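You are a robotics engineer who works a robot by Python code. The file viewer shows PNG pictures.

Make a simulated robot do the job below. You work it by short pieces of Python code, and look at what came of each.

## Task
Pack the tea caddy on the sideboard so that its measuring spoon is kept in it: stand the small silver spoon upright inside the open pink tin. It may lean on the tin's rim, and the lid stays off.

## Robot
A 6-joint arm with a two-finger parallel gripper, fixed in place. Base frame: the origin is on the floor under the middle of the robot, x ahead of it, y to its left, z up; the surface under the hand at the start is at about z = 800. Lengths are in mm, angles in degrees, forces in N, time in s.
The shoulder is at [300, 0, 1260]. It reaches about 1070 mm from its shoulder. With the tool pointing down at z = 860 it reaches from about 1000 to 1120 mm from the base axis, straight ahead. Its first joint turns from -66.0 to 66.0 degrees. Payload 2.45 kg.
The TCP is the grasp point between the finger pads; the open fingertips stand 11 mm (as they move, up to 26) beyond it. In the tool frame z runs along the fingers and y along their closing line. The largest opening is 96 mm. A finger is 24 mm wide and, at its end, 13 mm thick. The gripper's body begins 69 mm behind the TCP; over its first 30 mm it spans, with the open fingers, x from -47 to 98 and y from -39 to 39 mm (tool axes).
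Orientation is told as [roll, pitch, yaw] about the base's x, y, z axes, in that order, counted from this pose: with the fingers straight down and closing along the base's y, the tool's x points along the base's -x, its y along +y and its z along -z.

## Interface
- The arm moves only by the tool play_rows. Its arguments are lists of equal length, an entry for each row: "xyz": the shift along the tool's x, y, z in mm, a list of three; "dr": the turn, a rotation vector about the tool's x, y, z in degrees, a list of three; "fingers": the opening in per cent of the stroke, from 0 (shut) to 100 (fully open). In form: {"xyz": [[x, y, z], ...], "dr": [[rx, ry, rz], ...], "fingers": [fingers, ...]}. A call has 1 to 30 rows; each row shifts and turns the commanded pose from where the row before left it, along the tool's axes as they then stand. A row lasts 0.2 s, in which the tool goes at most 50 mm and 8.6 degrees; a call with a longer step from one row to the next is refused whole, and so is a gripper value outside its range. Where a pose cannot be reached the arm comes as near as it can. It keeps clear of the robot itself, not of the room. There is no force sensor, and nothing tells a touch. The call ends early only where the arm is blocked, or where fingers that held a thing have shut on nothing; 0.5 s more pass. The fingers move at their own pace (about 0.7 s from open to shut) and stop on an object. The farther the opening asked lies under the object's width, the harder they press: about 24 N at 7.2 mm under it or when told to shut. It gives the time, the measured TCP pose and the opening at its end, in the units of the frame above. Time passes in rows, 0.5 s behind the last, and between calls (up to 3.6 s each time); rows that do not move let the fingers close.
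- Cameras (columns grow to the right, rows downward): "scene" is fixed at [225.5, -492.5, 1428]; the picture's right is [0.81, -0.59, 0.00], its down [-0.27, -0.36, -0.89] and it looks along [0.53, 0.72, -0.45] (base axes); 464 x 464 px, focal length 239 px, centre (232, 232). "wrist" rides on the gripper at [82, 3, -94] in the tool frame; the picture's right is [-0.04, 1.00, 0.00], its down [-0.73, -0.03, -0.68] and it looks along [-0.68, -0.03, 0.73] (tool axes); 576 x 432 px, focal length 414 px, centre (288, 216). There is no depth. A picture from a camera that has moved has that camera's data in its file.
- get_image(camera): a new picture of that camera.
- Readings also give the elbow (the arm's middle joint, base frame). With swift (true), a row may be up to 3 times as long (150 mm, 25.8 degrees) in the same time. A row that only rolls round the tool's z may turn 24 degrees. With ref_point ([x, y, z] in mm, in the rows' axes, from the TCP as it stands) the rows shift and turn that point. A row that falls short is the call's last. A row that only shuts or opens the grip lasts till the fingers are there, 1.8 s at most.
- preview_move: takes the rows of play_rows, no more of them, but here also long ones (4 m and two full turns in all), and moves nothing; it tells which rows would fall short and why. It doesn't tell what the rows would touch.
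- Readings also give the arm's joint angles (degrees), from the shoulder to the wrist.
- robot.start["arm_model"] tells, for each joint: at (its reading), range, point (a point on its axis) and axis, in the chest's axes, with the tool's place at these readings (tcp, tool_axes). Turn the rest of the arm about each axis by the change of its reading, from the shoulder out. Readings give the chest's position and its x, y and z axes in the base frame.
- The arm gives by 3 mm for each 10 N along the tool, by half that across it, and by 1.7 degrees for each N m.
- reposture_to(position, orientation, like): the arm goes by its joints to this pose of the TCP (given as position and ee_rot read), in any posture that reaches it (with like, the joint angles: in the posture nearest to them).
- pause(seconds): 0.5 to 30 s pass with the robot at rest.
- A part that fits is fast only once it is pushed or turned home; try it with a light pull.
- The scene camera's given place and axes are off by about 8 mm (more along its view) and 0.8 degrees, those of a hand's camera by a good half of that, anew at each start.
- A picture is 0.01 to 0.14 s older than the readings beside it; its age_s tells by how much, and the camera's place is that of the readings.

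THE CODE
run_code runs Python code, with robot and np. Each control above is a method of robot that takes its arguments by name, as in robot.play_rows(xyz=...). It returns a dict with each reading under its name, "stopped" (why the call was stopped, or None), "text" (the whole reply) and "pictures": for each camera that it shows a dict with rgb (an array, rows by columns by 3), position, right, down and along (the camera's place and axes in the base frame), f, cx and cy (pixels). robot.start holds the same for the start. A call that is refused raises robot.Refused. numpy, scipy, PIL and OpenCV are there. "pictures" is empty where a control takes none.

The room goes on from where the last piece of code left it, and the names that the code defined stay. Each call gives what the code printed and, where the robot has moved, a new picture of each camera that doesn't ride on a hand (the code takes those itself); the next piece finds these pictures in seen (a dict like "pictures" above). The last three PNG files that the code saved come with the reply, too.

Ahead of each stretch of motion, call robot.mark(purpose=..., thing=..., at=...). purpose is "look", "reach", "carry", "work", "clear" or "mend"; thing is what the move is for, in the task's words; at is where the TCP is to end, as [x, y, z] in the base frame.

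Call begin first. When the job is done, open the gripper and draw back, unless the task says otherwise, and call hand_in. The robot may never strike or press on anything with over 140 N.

Request:
begin()

```text
The code runs in /workdir/runs/start0.
time_s: 0.0
position: [1005.0, -164.1, 884.1]
ee_rot: [0.1, 0.1, 0.0]
finger_gap: 96.0
joint angles: [13.1, 45.6, 0.0, 69.5, 0.0, -115.0, -13.1]
elbow: [637.1, -78.1, 978.5]
chest position: [302.4, -1.4, 1259.2]
chest axes: [[1.0, 0.0, -0.002], [0.0, 1.0, 0.0002], [0.002, -0.0002, 1.0]]
at 0 s; pictures: scene
```

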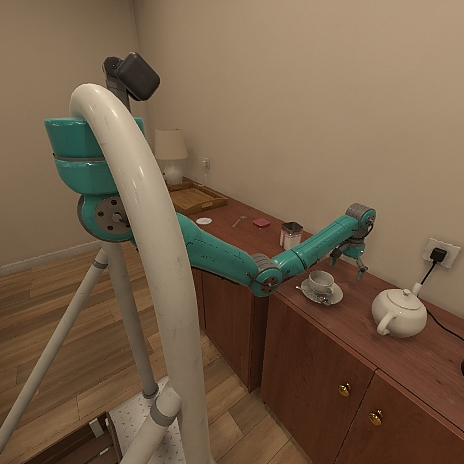

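```python
from PIL import Image
print({k:v for k,v in robot.start.items() if k!='pictures'})
s=robot.get_image(camera='scene'); w=robot.get_image(camera='wrist')
print(s['text']); print(w['text'])
S=s['pictures']['scene']; W=w['pictures']['wrist']
print({k:v for k,v in W.items() if k!='rgb'})
Image.fromarray(S['rgb']).crop((170,160,400,340)).resize((1380,1080),Image.BICUBIC).save('s.png')
Image.fromarray(W['rgb']).resize((1152,864),Image.BICUBIC).save('w.png')
```

```text
{'stopped': None, 'text': 'time_s: 0.0\nposition: [1005.0, -164.1, 884.1]\nee_rot: [0.1, 0.1, 0.0]\nfinger_gap: 96.0\njoint angles: [13.1, 45.6, 0.0, 69.5, 0.0, -115.0, -13.1]\nelbow: [637.1, -78.1, 978.5]\nchest position: [302.4, -1.4, 1259.2]\nchest axes: [[1.0, 0.0, -0.002], [0.0, 1.0, 0.0002], [0.002, -0.0002, 1.0]]', 'time_s': 0.0, 'position': [1005.0, -164.1, 884.1], 'ee_rot': [0.1, 0.1, 0.0], 'finger_gap': 96.0, 'joint angles': [13.1, 45.6, 0.0, 69.5, 0.0, -115.0, -13.1], 'elbow': [637.1, -78.1, 978.5], 'chest position': [302.4, -1.4, 1259.2], 'chest axes': [[1.0, 0.0, -0.002], [0.0, 1.0, 0.0002], [0.002, -0.0002, 1.0]], 'arm_model': {'at': [13.12, 45.58, 0.0, 69.46, 0.01, -114.98, -13.11], 'range': [[-64.0, 64.0], [-84.0, 124.0], [0.0, 0.0], [2.0, 147.0], [-164.0, 164.0], [-115.0, 115.0], [-172.0, 172.0]], 'point': [[-2.8, 0.2, 101.0], [-2.6, 0.2, 1.0], [90.5, -21.5, -92.3], [335.7, -78.5, -280.6], [464.0, -108.4, -264.1], [700.7, -163.6, -149.9], [700.9, -163.6, -219.9]], 'axis': [[0.002, -0.0002, -1.0], [-0.2269, -0.9739, -0.0003], [0.0, 0.0, 0.0], [-0.2269, -0.9739, -0.0003], [0.8815, -0.2055, 0.4251], [-0.2269, -0.9739, -0.0005], [0.0031, -0.0002, -1.0]], 'slides': [False, False, False, False, False, False, False], 'tcp': [701.4, -163.7, -371.5], 'tool_axes': [[-1.0, 0.0, -0.0031], [0.0, 1.0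, -0.0002], [0.0031, -0.0002, -1.0]]}}
taken
taken
{'position': array([ 922.3, -162. ,  977.6]), 'right': array([ 0.0417,  0.9991, -0.0012]), 'down': array([ 0.7345, -0.0298,  0.678 ]), 'along': array([ 0.6774, -0.0291, -0.735 ]), 'f': 413.5, 'cx': 288.0, 'cy': 216.0, 'age_s': 0.022}
at 0 s; pictures: s.png, w.png
```

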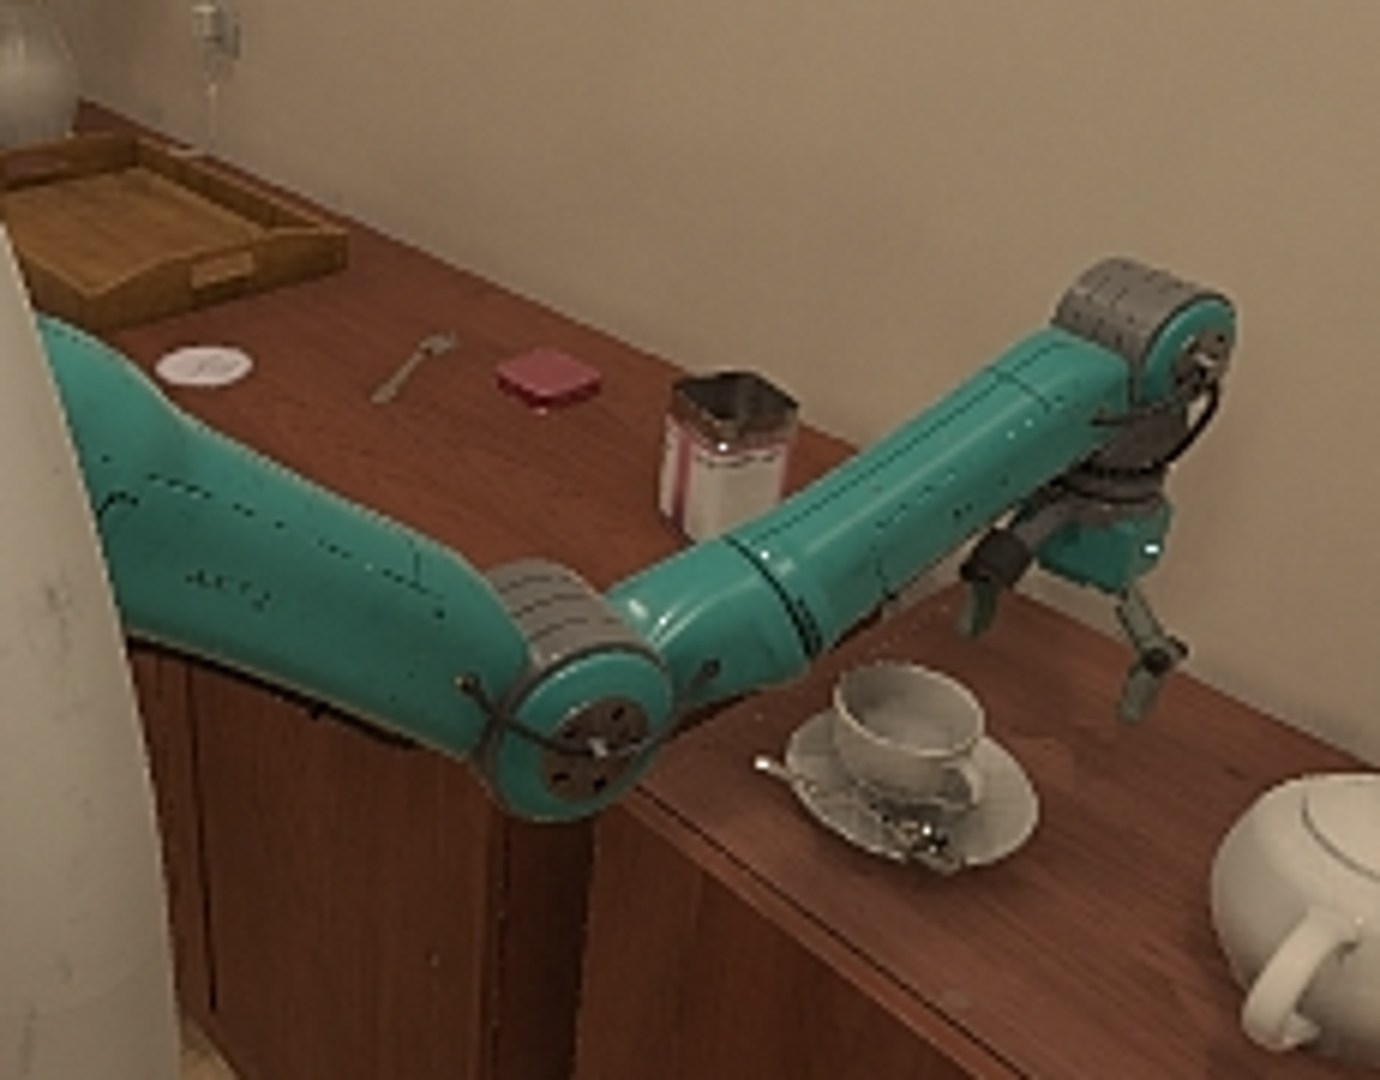

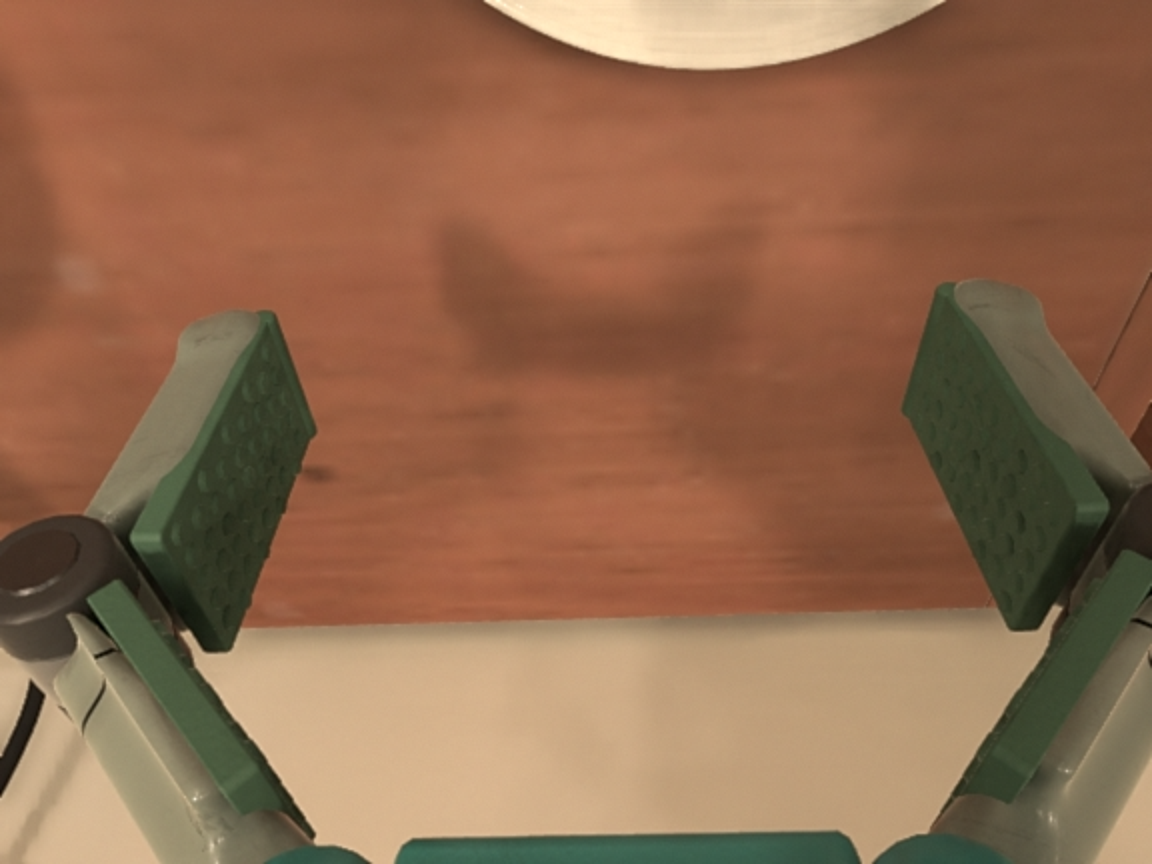

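```python
from scipy.spatial.transform import Rotation as Rot
np.set_printoptions(precision=1,suppress=True)
def ray(P,u,v):
    d=np.array(P['along'])+np.array(P['right'])*(u-P['cx'])/P['f']+np.array(P['down'])*(v-P['cy'])/P['f']
    return np.array(P['position'],float),d/np.linalg.norm(d)
def hit(P,u,v,z=800):
    o,d=ray(P,u,v); return o+d*(z-o[2])/d[2]
def proj(P,p):
    q=np.array(p,float)-P['position']; z=q@P['along']
    return np.array([P['cx']+P['f']*(q@P['right'])/z,P['cy']+P['f']*(q@P['down'])/z])
def c(u,v): return 170+u/6,160+v/6
for n,(u,v) in dict(sp_handle=(378,400),sp_bowl=(440,343),lid=(548,385),tin_bl=(660,520),tin_front=(710,555),coaster=(203,366),saucer=(910,795),sp2a=(762,763),sp2b=(945,865),tray=(345,268),tray2=(95,335),wall1=(690,372),wall2=(1200,690),front=(620,785),front2=(1030,1070)).items():
    print(n,hit(S,*c(u,v)))
for z in (880,890,900,910):
    print(z,[hit(S,*c(u,v),z) for u,v in [(672,388),(745,370),(798,402),(725,428)]])
print(hit(W,288,309),hit(W,352,35))
imgs=[robot.get_image(camera='scene')['pictures']['scene']['rgb'].astype(float) for i in range(6)]
A=np.mean(imgs,0).astype(np.uint8)
Image.fromarray(A).crop((220,200,320,260)).resize((1400,840),Image.LANCZOS).save('s.png')
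Image.fromarray(A).crop((285,260,355,315)).resize((1120,880),Image.LANCZOS).save('s2.png')
Image.fromarray(A).resize((1160,1160),Image.LANCZOS).save('s3.png')
```

```text
sp_handle [1008.7  563.2  800. ]
sp_bowl [1151.   640.1  800. ]
lid [1172.4  487.7  800. ]
tin_bl [1062.1  225.   800. ]
tin_front [1053.2  160.3  800. ]
coaster [908.2 741.6 800. ]
saucer [ 933.4 -116.8  800. ]
sp2a [881.  -39.3 800. ]
sp2b [ 896.4 -167.6  800. ]
tray [1203.9  896.4  800. ]
tray2 [853.6 886.8 800. ]
wall1 [1315.7  422.9  800. ]
wall2 [1196.4 -172.3  800. ]
front [789.1   1.1 800. ]
front2 [ 802.5 -280.9  800. ]
880 [array([1137.5,  291.9,  880. ]), array([1221.3,  279.2,  880. ]), array([1205.6,  205.6,  880. ]), array([1114.2,  209.2,  880. ])]
890 [array([1120.9,  277.6,  890. ]), array([1203.1,  265.1,  890. ]), array([1187.7,  192.9,  890. ]), array([1098. ,  196.4,  890. ])]
900 [array([1104.3,  263.3,  900. ]), array([1184.9,  251. ,  900. ]), array([1169.8,  180.2,  900. ]), array([1081.8,  183.6,  900. ])]
910 [array([1087.6,  248.9,  910. ]), array([1166.8,  237. ,  910. ]), array([1151.9,  167.4,  910. ]), array([1065.6,  170.8,  910. ])]
[1179.2 -172.9  800. ] [ 984.7 -138.2  800. ]
at 0 s; pictures: s.png, s2.png, s3.png
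```

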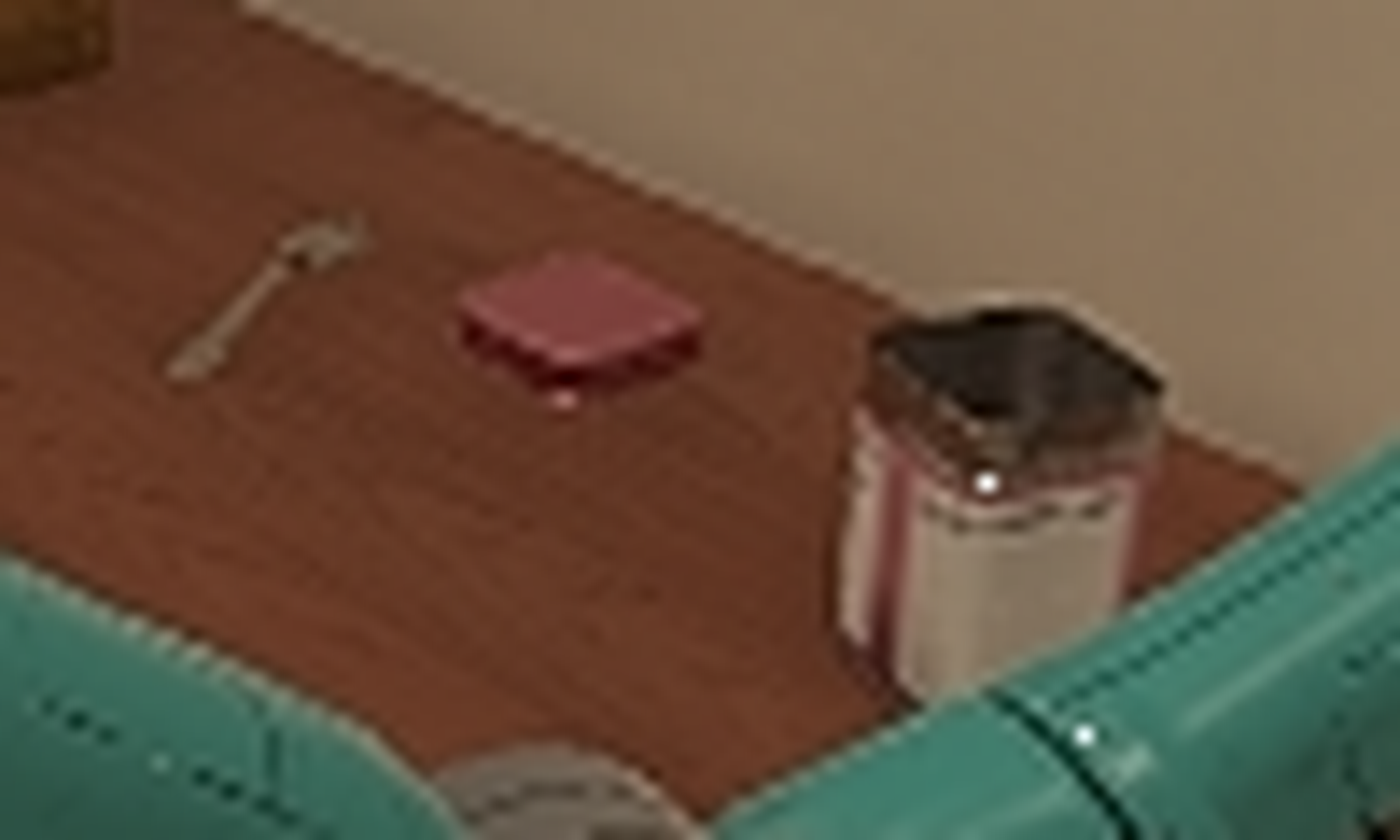

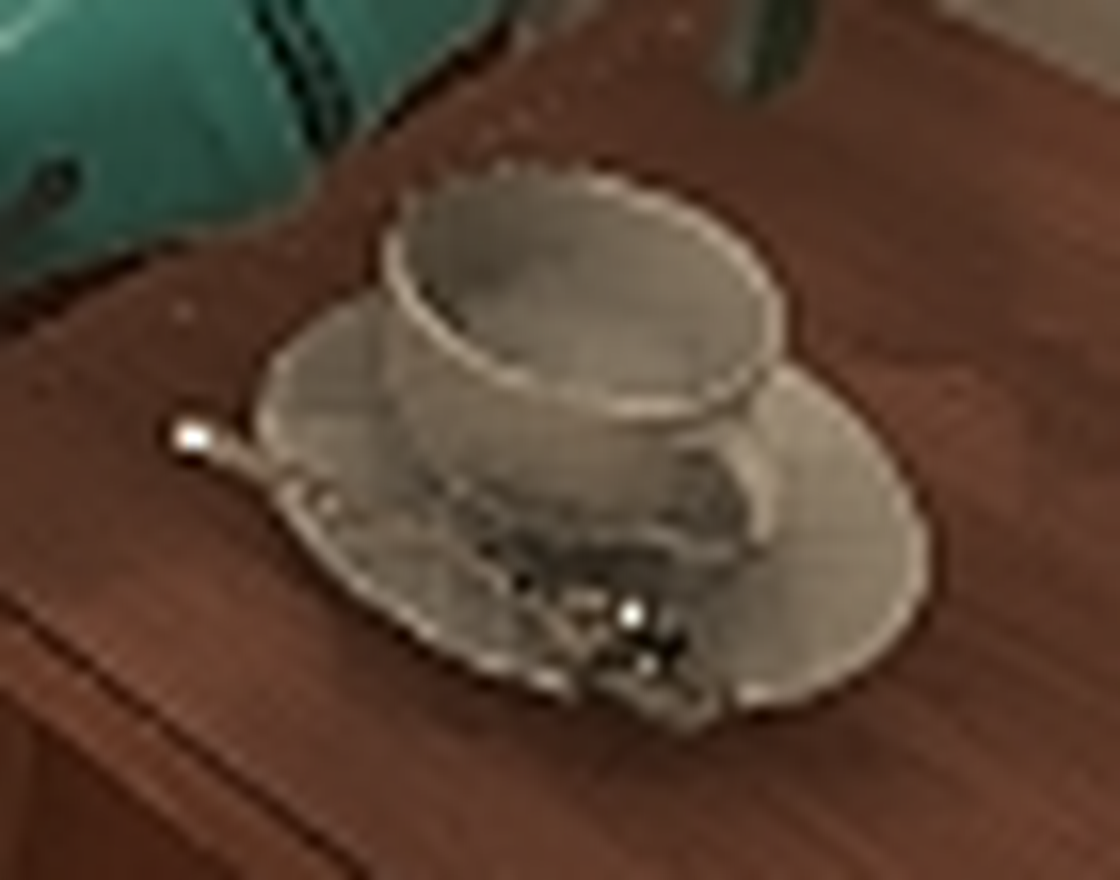

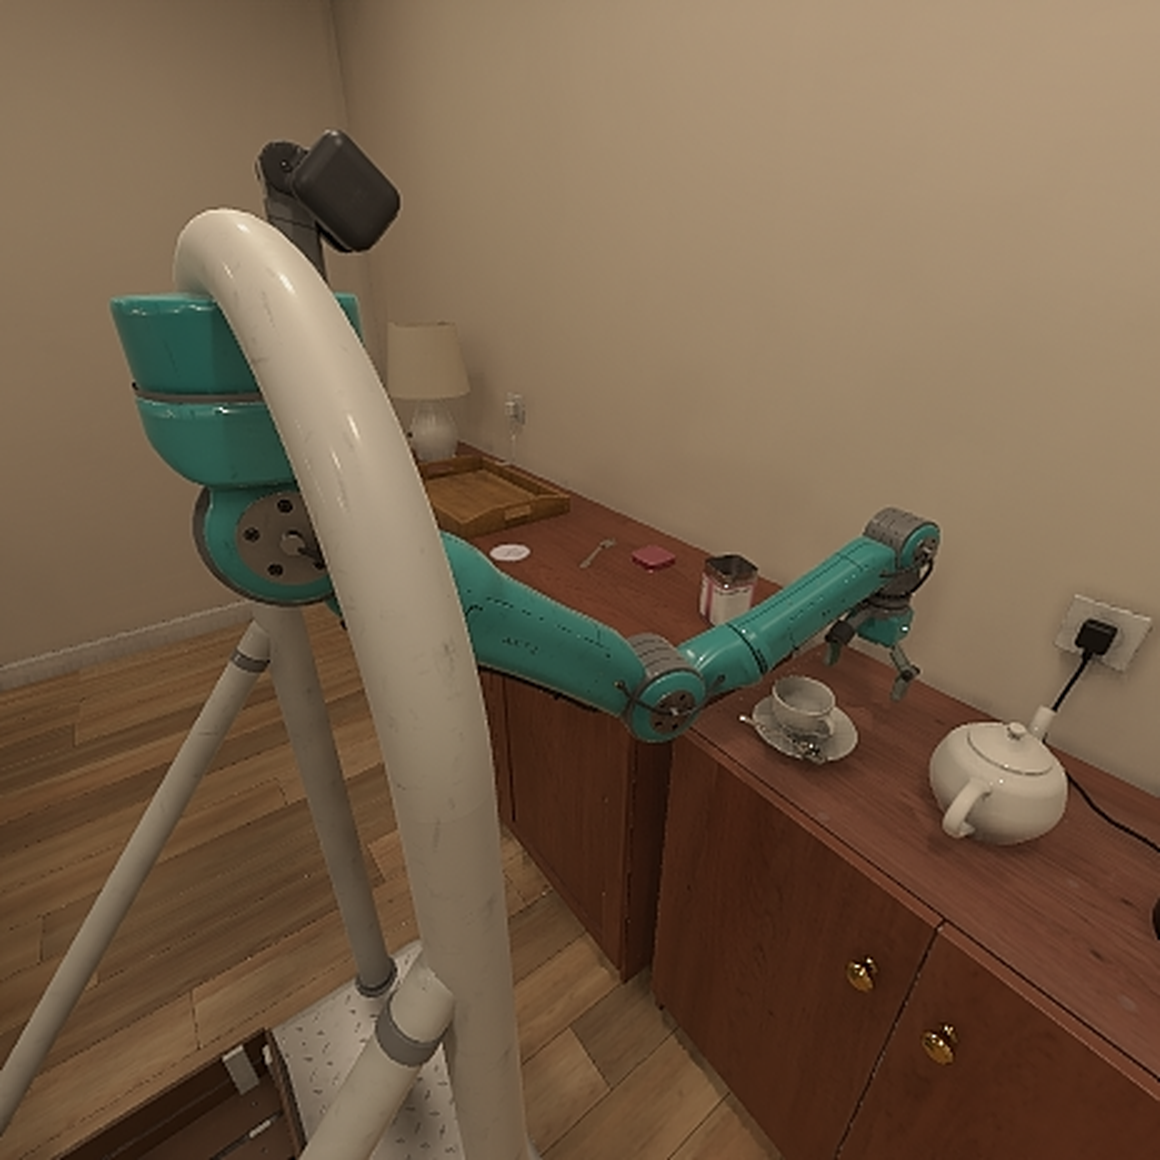

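```python
print('floor corner L',hit(S,622/2.5,982/2.5,0),hit(S,505/2.5,835/2.5,0),'R',hit(S,655/2.5,1000/2.5,0),hit(S,778/2.5,1158/2.5,0))
for z in (850,860,870,880):
    print(z,'wall',hit(S,220+240/14,200+2/14,z),hit(S,220+1305/14,200+490/14,z),'spoon',hit(S,220+175/14,200+378/14,z),hit(S,220+355/14,200+225/14,z+8),'tinbase',hit(S,220+880/14,200+685/14,z))
am=robot.start['arm_model']; Cp=np.array(robot.start['chest position']); Ca=np.array(robot.start['chest axes']).T
R0=np.diag([-1.,1,-1])
def RR(r): return Rot.from_euler('xyz',r,degrees=True).as_matrix()@R0
def EE(R): return Rot.from_matrix(R@R0).as_euler('xyz',degrees=True)
def fk(q,allp=False):
    R=np.eye(3); t=np.zeros(3); pts=[]
    for i in range(7):
        a=np.array(am['axis'][i]); p=np.array(am['point'][i])
        pts.append(Cp+Ca@(R@p+t))
        if np.linalg.norm(a)<.5: continue
        Ri=Rot.from_rotvec(a/np.linalg.norm(a)*np.radians(q[i]-am['at'][i])).as_matrix()
        t=t+R@(p-Ri@p); R=R@Ri
    P=Cp+Ca@(R@np.array(am['tcp'])+t); RT=Ca@R@np.array(am['tool_axes']).T
    return (P,RT,pts) if allp else (P,RT)
from scipy.optimize import least_squares
def ik(p,R,q0):
    idx=[0,1,3,4,5,6]
    def f(x):
        q=np.zeros(7); q[idx]=x; P,RT=fk(q)
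        return np.r_[P-p,200*Rot.from_matrix(RT@R.T).as_rotvec()]
    r=least_squares(f,np.array(q0,float)[idx]); q=np.zeros(7); q[idx]=r.x
    return q,np.linalg.norm(r.fun)
q0=np.array(robot.start['joint angles'])
print(fk(q0))
for p,r in [((1005,-100,980),(0,-15,0)),((1000,20,1040),(0,-20,8)),((990,130,1045),(0,-20,12)),((940,280,1030),(0,-20,20)),((880,420,960),(0,-12,28)),((890,425,970),(0,-12,28)),((940,457,895),(0,-10,28)),((940,457,895),(0,0,28))]:
    q,e=ik(np.array(p,float),RR(r),q0); print(p,r,q,round(e,2),fk(q,True)[2][3])
```

```text
floor corner L [775.9  95.4   0. ] [763.1 603.1   0. ] R [810.5  23.    0. ] [ 809.  -306.5    0. ]
850 wall [1237.2  821.3  850. ] [1224.3  149.4  850. ] spoon [941.5 477.3 850. ] [1086.1  541.4  858. ] tinbase [990.8 145.2 850. ]
860 wall [1219.7  798.5  860. ] [1207.1  138.3  860. ] spoon [929.1 460.5 860. ] [1071.   523.3  868. ] tinbase [977.5 134.2 860. ]
870 wall [1202.2  775.8  870. ] [1189.8  127.2  870. ] spoon [916.7 443.8 870. ] [1055.9  505.1  878. ] tinbase [964.3 123.1 870. ]
880 wall [1184.7  753.1  880. ] [1172.5  116.1  880. ] spoon [904.3 427.  880. ] [1040.8  487.   888. ] tinbase [951.1 112.1 880. ]
(array([1003.2, -164.8,  886.8]), array([[-1., -0.,  0.],
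       [-0.,  1., -0.],
       [-0., -0., -1.]]))
(1005, -100, 980) (0, -15, 0) [   8.7   42.9    0.    88.8    2.5 -116.8   -7.2] 0.0 [629.2 -51.4 962.1]
(1000, 20, 1040) (0, -20, 8) [  -1.    44.4    0.    95.8    2.8 -120.3   -5.2] 0.0 [640.8   4.7 971.1]
(990, 130, 1045) (0, -20, 12) [ -10.6   45.     0.    95.5    0.5 -120.5   -1. ] 0.0 [638.   62.2 974.6]
(940, 280, 1030) (0, -20, 20) [ -24.2   43.4    0.    96.    -1.6 -119.5    3.1] 0.0 [606.1 136.3 964.9]
(880, 420, 960) (0, -12, 28) [ -36.5   43.4    0.    84.8   -2.  -116.3    7.5] 0.0 [569.6 198.7 964.9]
(890, 425, 970) (0, -12, 28) [ -36.4   45.4    0.    82.5   -1.9 -116.     7.3] 0.0 [578.1 203.8 976.6]
(940, 457, 895) (0, -10, 28) [ -36.    49.9    0.    61.8   -1.4 -101.8    7.6] 0.0 [ 596.9  214.6 1005.1]
(940, 457, 895) (0, 0, 28) [ -35.6   57.     0.    48.3   -0.  -105.3    7.6] 0.0 [ 621.5  229.1 1051.9]
at 0 s; pictures: none, as the robot has not moved
```

```python
from scipy.interpolate import CubicSpline, PchipInterpolator
state=dict(robot.start)
def cur(): return np.array(state['position'],float),RR(state['ee_rot'])
def ease(n,a=0.25):
    t=(np.arange(n)+.5)/n; v=np.minimum(1,np.minimum(t,1-t)/a); v=np.sin(v*np.pi/2); s=np.cumsum(v); return s/s[-1]
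def path(wps,n,a=0.25):
    p0,Rs=cur(); P=[p0]+[np.array(w[0],float) for w in wps]; Rl=[Rs]+[w[1] for w in wps]
    d=[0]
    for i in range(1,len(P)):
        d.append(d[-1]+max(np.linalg.norm(P[i]-P[i-1]),5.8*np.degrees(Rot.from_matrix(Rl[i-1].T@Rl[i]).magnitude()),1e-3))
    d=np.array(d)/d[-1]
    from scipy.spatial.transform import RotationSpline, Slerp
    sp=PchipInterpolator(d,np.array(P)); s=np.clip(ease(n,a),0,1)
    rs=(RotationSpline if len(P)>2 else Slerp)(d,Rot.from_matrix(np.array(Rl)))
    return [(sp(x),rs(x).as_matrix()) for x in s]
def rows(poses,fing):
    p,R=cur(); X=[];D=[]
    for P,Q in poses:
        X.append((R.T@(P-p)).tolist()); D.append(np.degrees(Rot.from_matrix(R.T@Q).as_rotvec()).tolist()); p,R=P,Q
    F=[float(f) for f in (fing if hasattr(fing,'__len__') else [fing]*len(X))]
    return dict(xyz=X,dr=D,fingers=F)
def check(poses,rw):
    q=np.array(state['joint angles'])
    for (P,Q),x,d in zip(poses,rw['xyz'],rw['dr']):
        q,e=ik(P,Q,q); print(P,EE(Q),q,round(e,1),round(np.linalg.norm(x),1),round(np.linalg.norm(d),1))
    print(robot.preview_move(**rw)['text'])
def play(rw):
    global state
    r=robot.play_rows(**rw); state=r; print(r['text']); return r
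ps=path([((1003,-110,975),RR((0,-18,2))),((990,20,1040),RR((0,-29,8))),((965,170,1042),RR((0,-30,14))),((925,300,1020),RR((0,-26,20))),((885,428,965),RR((0,-15,24)))],22)
rw=rows(ps,np.r_[[100]*6,np.linspace(95,50,10),[50]*6]); check(ps,rw)
```

```text
[1005.  -162.1  889.7] [ 0.1 -0.8  0.1] [  12.9   45.5    0.    70.1    0.3 -114.8  -12.9] 0.0 5.9 0.9
[1004.9 -155.8  905.6] [ 0.1 -3.6  0.4] [  12.7   44.7    0.    74.1    1.  -115.3  -12.6] 0.0 17.1 2.8
[1004.5 -144.3  929.3] [ 0.1 -8.1  0.8] [  12.1   43.5    0.    79.9    2.1 -115.5  -11.8] 0.0 26.4 4.5
[1003.8 -126.9  956.2] [  0.  -13.7   1.3] [  11.    42.1    0.    86.4    3.3 -115.1  -10.6] 0.0 32.0 5.6
[1002.7 -104.   980.4] [ -0.  -19.2   2.3] [   9.5   40.8    0.    92.2    4.2 -114.1   -9.4] 0.0 33.3 5.5
[1000.4  -74.  1003.5] [ -0.  -23.4   3.6] [   7.3   40.1    0.    96.9    4.7 -113.9   -8.1] 0.0 38.0 4.4
[ 996.8  -38.8 1023.8] [ -0.  -26.3   5.3] [   4.4   39.9    0.   100.4    4.7 -114.2   -6.8] 0.0 40.8 3.3
[ 992.6   -1.7 1037.1] [ -0.  -28.2   7. ] [   1.3   39.7    0.   102.8    4.3 -114.5   -5.5] 0.0 39.6 2.6
[ 988.1   34.6 1040.4] [ -0.  -29.4   8.6] [  -1.9   39.1    0.   104.3    3.6 -114.1   -4.4] 0.0 36.7 2.0
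[ 982.9   71.9 1041.1] [ -0.  -30.1  10.2] [  -5.3   38.7    0.   105.2    2.6 -113.9   -3.1] 0.0 37.7 1.6
[ 976.7  110.  1041.7] [ -0.  -30.3  11.6] [  -8.9   38.5    0.   105.6    1.5 -113.8   -1.7] 0.0 38.7 1.5
[ 969.6  148.1 1042. ] [ -0.  -30.2  13.1] [ -12.5   38.6    0.   105.5    0.3 -113.9   -0.4] 0.0 38.7 1.5
[ 961.4  185.  1041.6] [  0.  -29.8  14.7] [ -15.9   38.8    0.   105.    -0.7 -114.     0.8] 0.0 37.9 1.7
[ 950.9  221.5 1037.4] [  0.  -29.2  16.4] [ -19.3   38.8    0.   104.4   -1.5 -114.1    1.9] 0.0 38.2 1.9
[ 939.   257.5 1030.3] [  0.  -28.1  18.1] [ -22.7   38.8    0.   103.4   -2.3 -114.2    3.1] 0.0 38.6 2.0
[ 927.3  292.8 1021.8] [  0.  -26.4  19.7] [ -26.    39.1    0.   101.5   -3.1 -114.4    4.4] 0.0 38.2 2.3
[ 916.5  327.4 1012. ] [ -0.  -24.1  21. ] [ -29.1   40.     0.    98.7   -3.7 -114.7    5.9] 0.0 37.5 2.7
[906.3 360.  999.6] [ -0.1 -21.3  22. ] [ -31.9   40.9    0.    95.1   -4.  -114.9    7.5] 0.0 36.4 2.9
[897.5 388.2 986.5] [ -0.1 -18.7  22.8] [ -34.2   41.9    0.    91.3   -4.1 -114.8    9.1] 0.0 32.3 2.7
[890.7 409.8 975.2] [ -0.  -16.7  23.4] [ -35.9   42.7    0.    88.1   -4.  -114.5   10.3] 0.0 25.3 2.1
[886.5 423.4 967.7] [ -0.  -15.4  23.9] [ -37.    43.2    0.    86.    -3.8 -114.1   11.1] 0.0 16.1 1.3
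[885. 428. 965.] [  0. -15.  24.] [ -37.3   43.4    0.    85.2   -3.7 -113.9   11.3] 0.0 5.5 0.4
every row is in reach
at 0 s; pictures: scene
```

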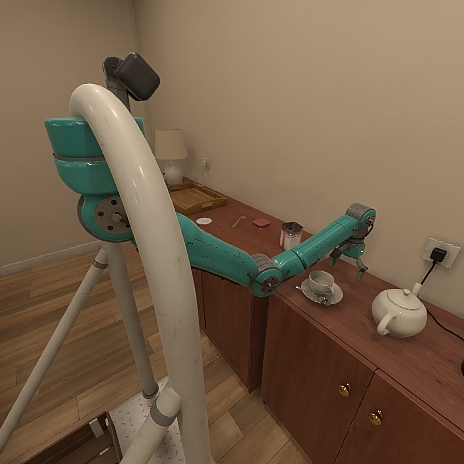

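```python
ps=path([((1003,-110,975),RR((0,-20,2))),((990,20,1040),RR((0,-30,8))),((965,170,1042),RR((0,-31,14))),((925,300,1020),RR((0,-27,20))),((887,429,963),RR((0,-15,24)))],22)
rw=rows(ps,np.r_[[100]*6,np.linspace(95,55,10),[55]*6])
robot.mark(purpose='reach',thing='small silver spoon',at=[887,429,963])
r=play(rw)
W1=robot.get_image(camera='wrist')['pictures']['wrist']
def show(P,name,box=None,k=2,rot=False):
    im=Image.fromarray(P['rgb'])
    if box: im=im.crop(box)
    im=im.resize((int(im.width*k),int(im.height*k)),Image.BICUBIC)
    im.save(name)
show(W1,'w.png')
S1=robot.get_image(camera='scene')['pictures']['scene']
show(S1,'s.png',(180,150,340,290),7)
```

```text
time_s: 5.5
position: [886.3, 430.4, 962.9]
ee_rot: [-0.2, -15.0, 24.1]
finger_gap: 53.0
joint angles: [-37.3, 43.3, 0.0, 85.4, -4.0, -113.9, 11.2]
elbow: [566.3, 202.4, 966.8]
joints allow a turn about the tool's z of: [160.0, -180.0]
chest position: [302.5, -0.5, 1260.7]
chest axes: [[1.0, 0.0, -0.0019], [-0.0001, 1.0, -0.0008], [0.0019, 0.0008, 1.0]]
at 6 s; pictures: scene, w.png, s.png
```

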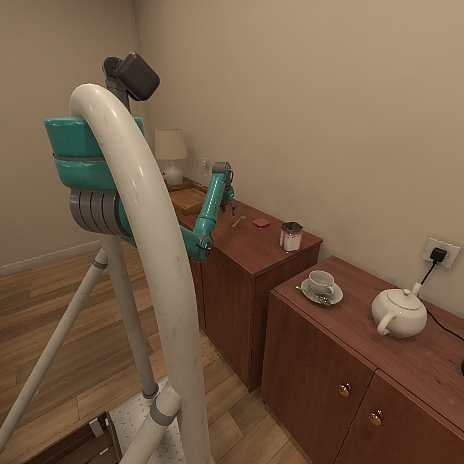

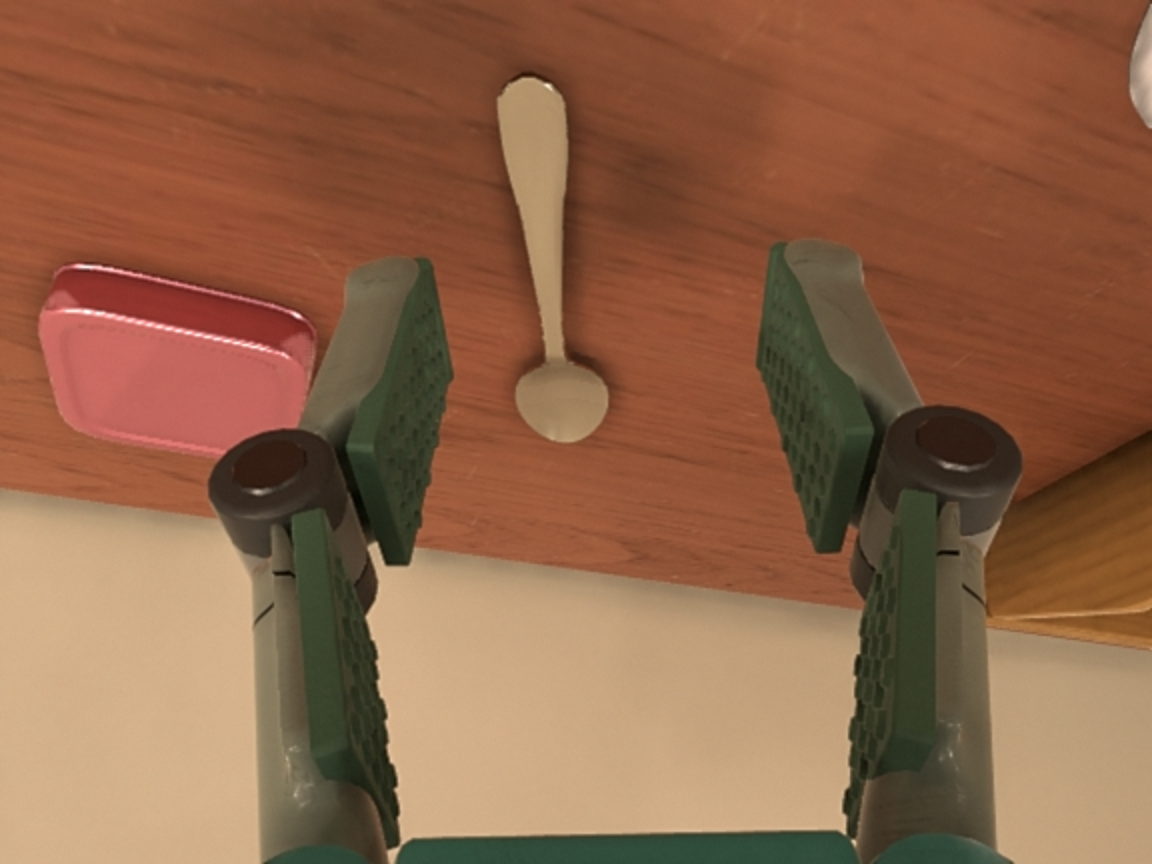

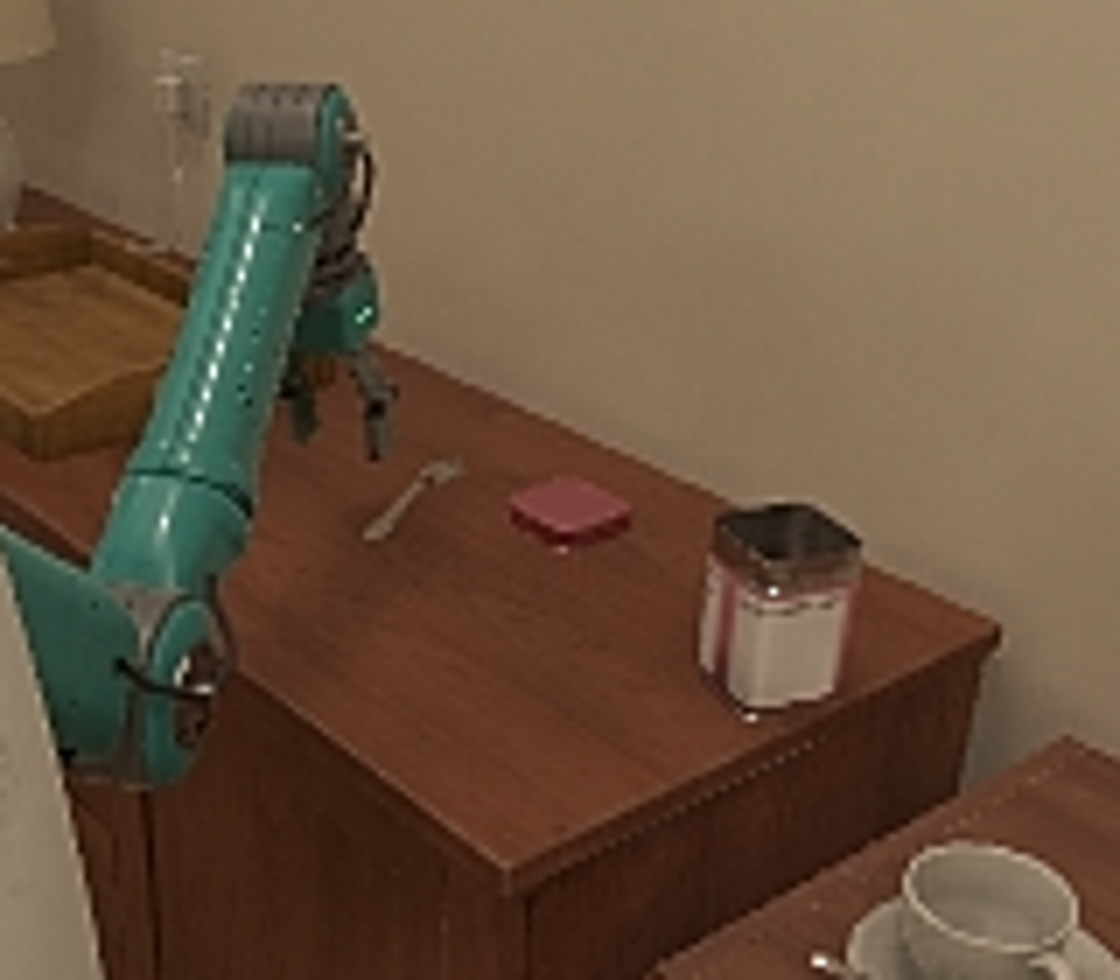

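```python
def tri(*obs):
    A=np.zeros((3,3)); b=np.zeros(3); rs=[ray(*o) for o in obs]
    for o,d in rs:
        M=np.eye(3)-np.outer(d,d); A+=M; b+=M@o
    p=np.linalg.solve(A,b); return p,[round(float(np.linalg.norm(np.cross(p-o,d))),1) for o,d in rs]
def c14(u,v): return 220+u/14,200+v/14
print('handle end',tri((S,*c14(175,380)),(W1,264,38)))
print('bowl tip',tri((S,*c14(360,220)),(W1,282,221)))
print('lid corner',tri((S,*c14(565,408)),(W1,33,134)))
for z in (850,860,865,870,880):
    print(z,hit(W1,264,38,z+2),hit(W1,282,221,z+8),'w',np.linalg.norm(hit(W1,249,56,z+2)-hit(W1,284,55,z+2)),'wall',hit(W1,1,245,z),hit(W1,420,303,z))
show(W1,'w.png',(220,20,340,240),5)
print({k:v for k,v in W1.items() if k!='rgb'})
```

```text
handle end (array([894.4, 418. , 883.6]), [3.1, 3.1])
bowl tip (array([1031.9,  479. ,  886.5]), [8.8, 8.8])
lid corner (array([1004.1,  321.5,  875.6]), [4.6, 4.6])
850 [911.8 425.2 852. ] [1059.4  491.5  858. ] w 17.804117251805046 wall [1204.5  268.7  850. ] [1194.8  730.4  850. ]
860 [905.2 423.2 862. ] [1044.1  485.6  868. ] w 16.818831294317214 wall [1182.   275.3  860. ] [1172.8  711.7  860. ]
865 [901.9 422.1 867. ] [1036.5  482.6  873. ] w 16.326188315573297 wall [1170.7  278.5  865. ] [1161.8  702.3  865. ]
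870 [898.6 421.1 872. ] [1028.8  479.7  878. ] w 15.833545336829381 wall [1159.4  281.8  870. ] [1150.8  693.   870. ]
880 [892.  419.1 882. ] [1013.5  473.7  888. ] w 14.848259379341544 wall [1136.8  288.4  880. ] [1128.7  674.2  880. ]
{'position': array([ 792.2,  388.3, 1032.7]), 'right': array([-0.4,  0.9,  0. ]), 'down': array([0.5, 0.2, 0.8]), 'along': array([ 0.8,  0.3, -0.5]), 'f': 413.5, 'cx': 288.0, 'cy': 216.0, 'age_s': 0.036}
at 6 s; pictures: w.png
```

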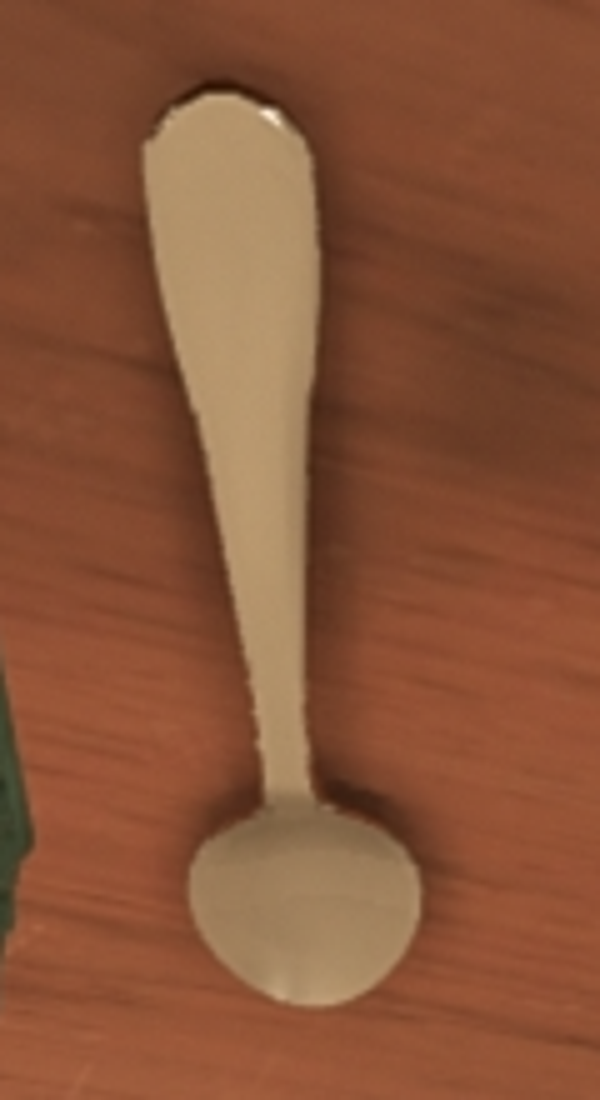

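```python
np.set_printoptions(precision=2,suppress=True)
st0=dict(robot.start); st1=dict(state)
def intool(P,st):
    p=np.array(st['position']); R=RR(st['ee_rot']); Q=dict(P)
    Q['position']=R.T@(P['position']-p)
    for k in ('right','down','along'): Q[k]=R.T@P[k]
    return Q
T0=intool(W,st0); T1=intool(W1,st1)
for T in (T0,T1): print([np.round(T[k],4).tolist() for k in ('position','right','down','along')])
def tile(items,name,k=8):
    ims=[Image.fromarray(P['rgb']).crop(b).resize(((b[2]-b[0])*k,(b[3]-b[1])*k),Image.BICUBIC) for P,b in items]
    o=Image.new('RGB',(sum(i.width for i in ims),max(i.height for i in ims))); x=0
    for i in ims: o.paste(i,(x,0)); x+=i.width
    o.save(name)
tile([(W,(100,135,175,235)),(W,(435,135,510,235))],'a.png')
tile([(W1,(170,110,245,210)),(W1,(360,110,435,210))],'b.png')
for y in (-48,48):
    print([proj(T0,(x,y,11)) for x in (12,-12)])
for y in (-26.5,26.5):
    print([proj(T1,(x,y,23)) for x in (12,-12)])
```

```text
[[82.8631, 2.2629, -93.3517], [-0.0417, 0.9991, 0.0029], [-0.7333, -0.0286, -0.6793], [-0.6787, -0.0304, 0.7338]]
[[81.5102, -0.3349, -94.1023], [-0.0413, 0.9992, -0.0013], [-0.7315, -0.0313, -0.6812], [-0.6806, -0.0271, 0.7321]]
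[array([134.11, 158.7 ]), array([154.61, 216.33])]
[array([452.2 , 148.13]), array([436. , 208.2])]
[array([215.56, 129.11]), array([226.17, 186.93])]
[array([380.27, 122.98]), array([372.89, 182.04])]
at 6 s; pictures: a.png, b.png
```

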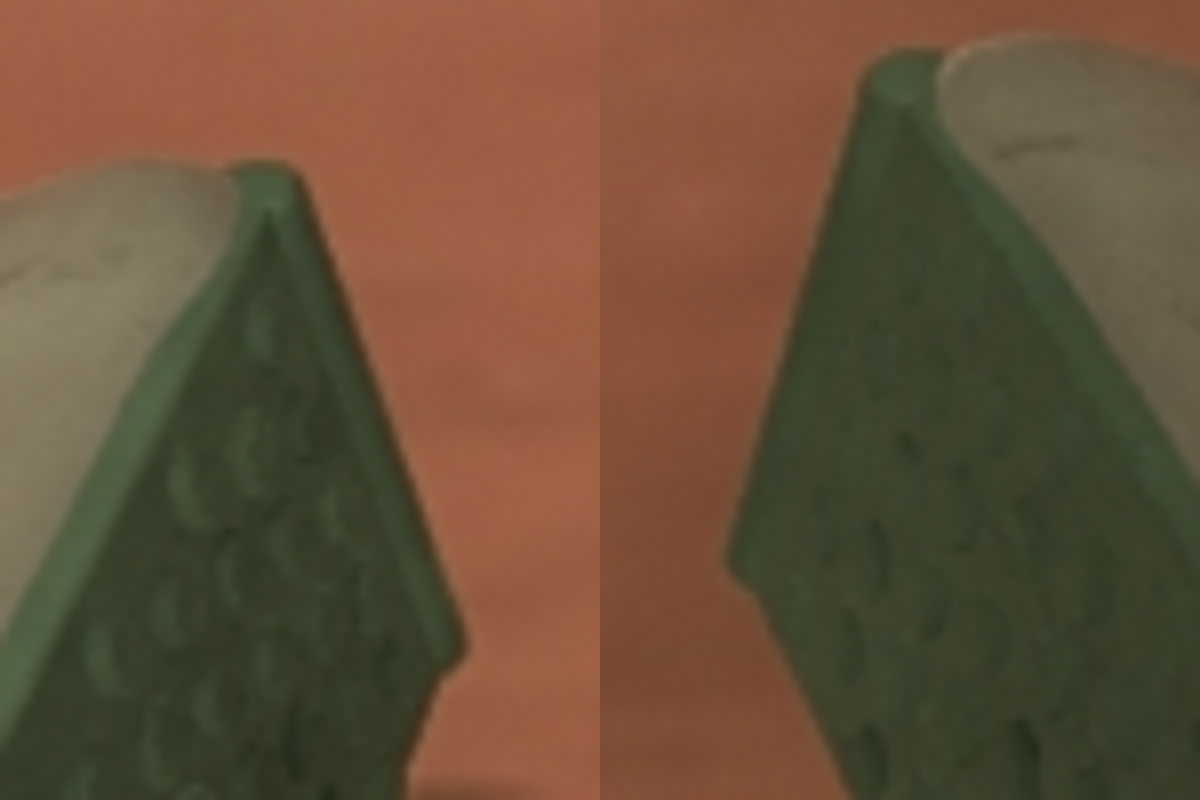

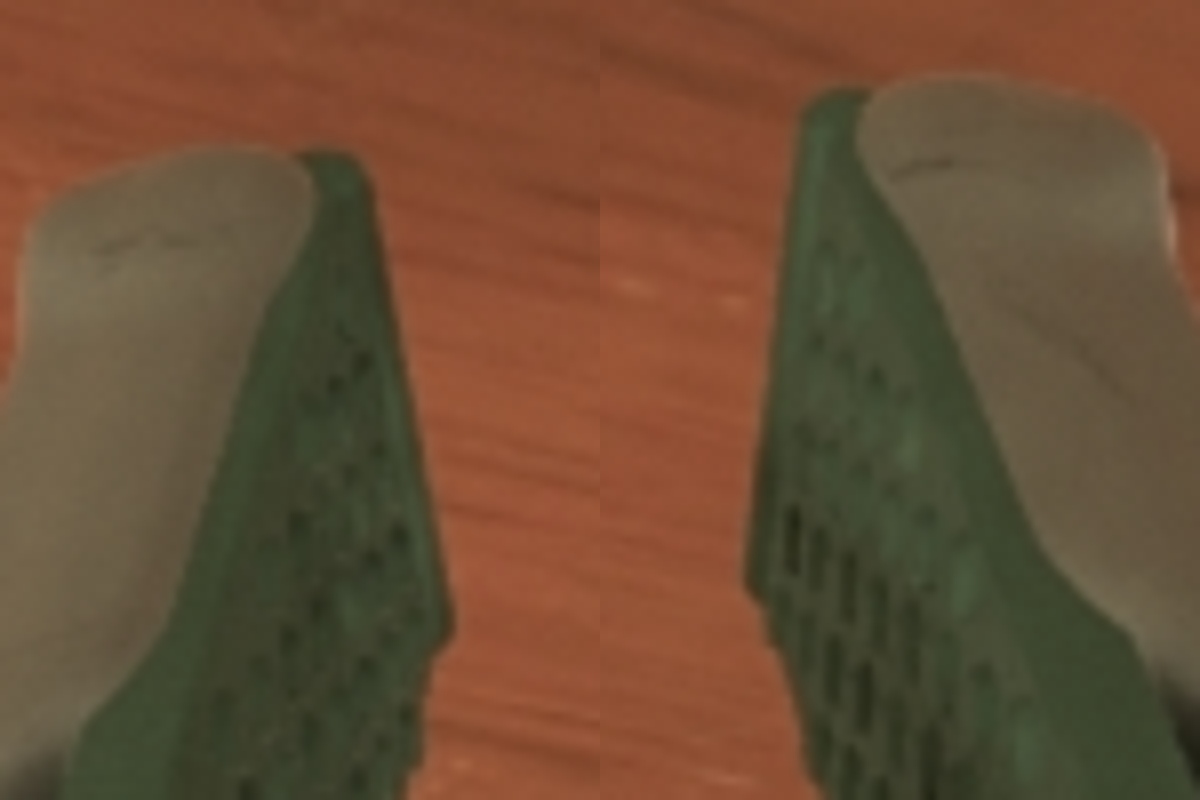

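```python
g=robot.get_image(camera='wrist'); print({k:v for k,v in g.items() if k!='pictures'})
W1b=g['pictures']['wrist']; print(W1['position'],W1b['position'],intool(W1b,st1)['position'])
import cv2
a=cv2.cvtColor(W1['rgb'],cv2.COLOR_RGB2GRAY)[10:120,200:340].astype(np.float32); b=cv2.cvtColor(W1b['rgb'],cv2.COLOR_RGB2GRAY)[10:120,200:340].astype(np.float32)
print(cv2.phaseCorrelate(a,b))
Ct=np.array([(T0[k]+T1[k])/2 for k in ('right','down','along')]).T  # cam axes in tool
Ct=Rot.from_matrix(Ct).as_matrix()
nom=np.array([82.2,2.8,-93.8]); tru=np.array([79.2,-1.2,-90.])
def fix(P):
    Q=dict(P); Rc=np.array([P[k] for k in ('right','down','along')]).T; R=Rc@Ct.T
    Q['R']=R; Q['tcp']=P['position']-R@nom; Q['position']=Q['tcp']+R@tru; return Q
F1=fix(W1); F1b=fix(W1b); print(F1['tcp'],EE(F1['R']),F1b['tcp'],EE(F1b['R']))
F0=fix(W); print(hit(F0,288,309,800))
for z in (865,870,875,880): print(z,hit(F1,264,38,z+2),hit(F1,282,221,z+8),hit(F1,267.5,64,z+3))
show(W1b,'w.png',(220,20,340,240),5)
S1a=dict(S1); S1a['rgb']=np.mean([robot.get_image(camera='scene')['pictures']['scene']['rgb'].astype(float) for i in range(4)],0).astype(np.uint8)
show(S1a,'s.png',(270,212,315,262),20)
```

```text
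{'stopped': None, 'text': 'taken', 'taken': ''}
[ 792.2  388.3 1032.7] [ 792.2  388.3 1032.7] [ 81.51  -0.33 -94.1 ]
((-0.012519510158426783, -0.015196546444769865), 0.9939429010506029)
[888.11 428.01 963.52] [ -0.08 -15.08  24.11] [888.11 428.01 963.52] [ -0.08 -15.08  24.11]
[1176.68 -176.68  800.  ]
865 [905.17 419.47 867.  ] [1037.25  478.83  873.  ] [916.68 425.16 868.  ]
870 [901.86 418.45 872.  ] [1029.6   475.88  878.  ] [912.99 423.96 873.  ]
875 [898.55 417.43 877.  ] [1021.95  472.93  883.  ] [909.3  422.76 878.  ]
880 [895.24 416.41 882.  ] [1014.3   469.97  888.  ] [905.62 421.55 883.  ]
at 6 s; pictures: w.png, s.png
```

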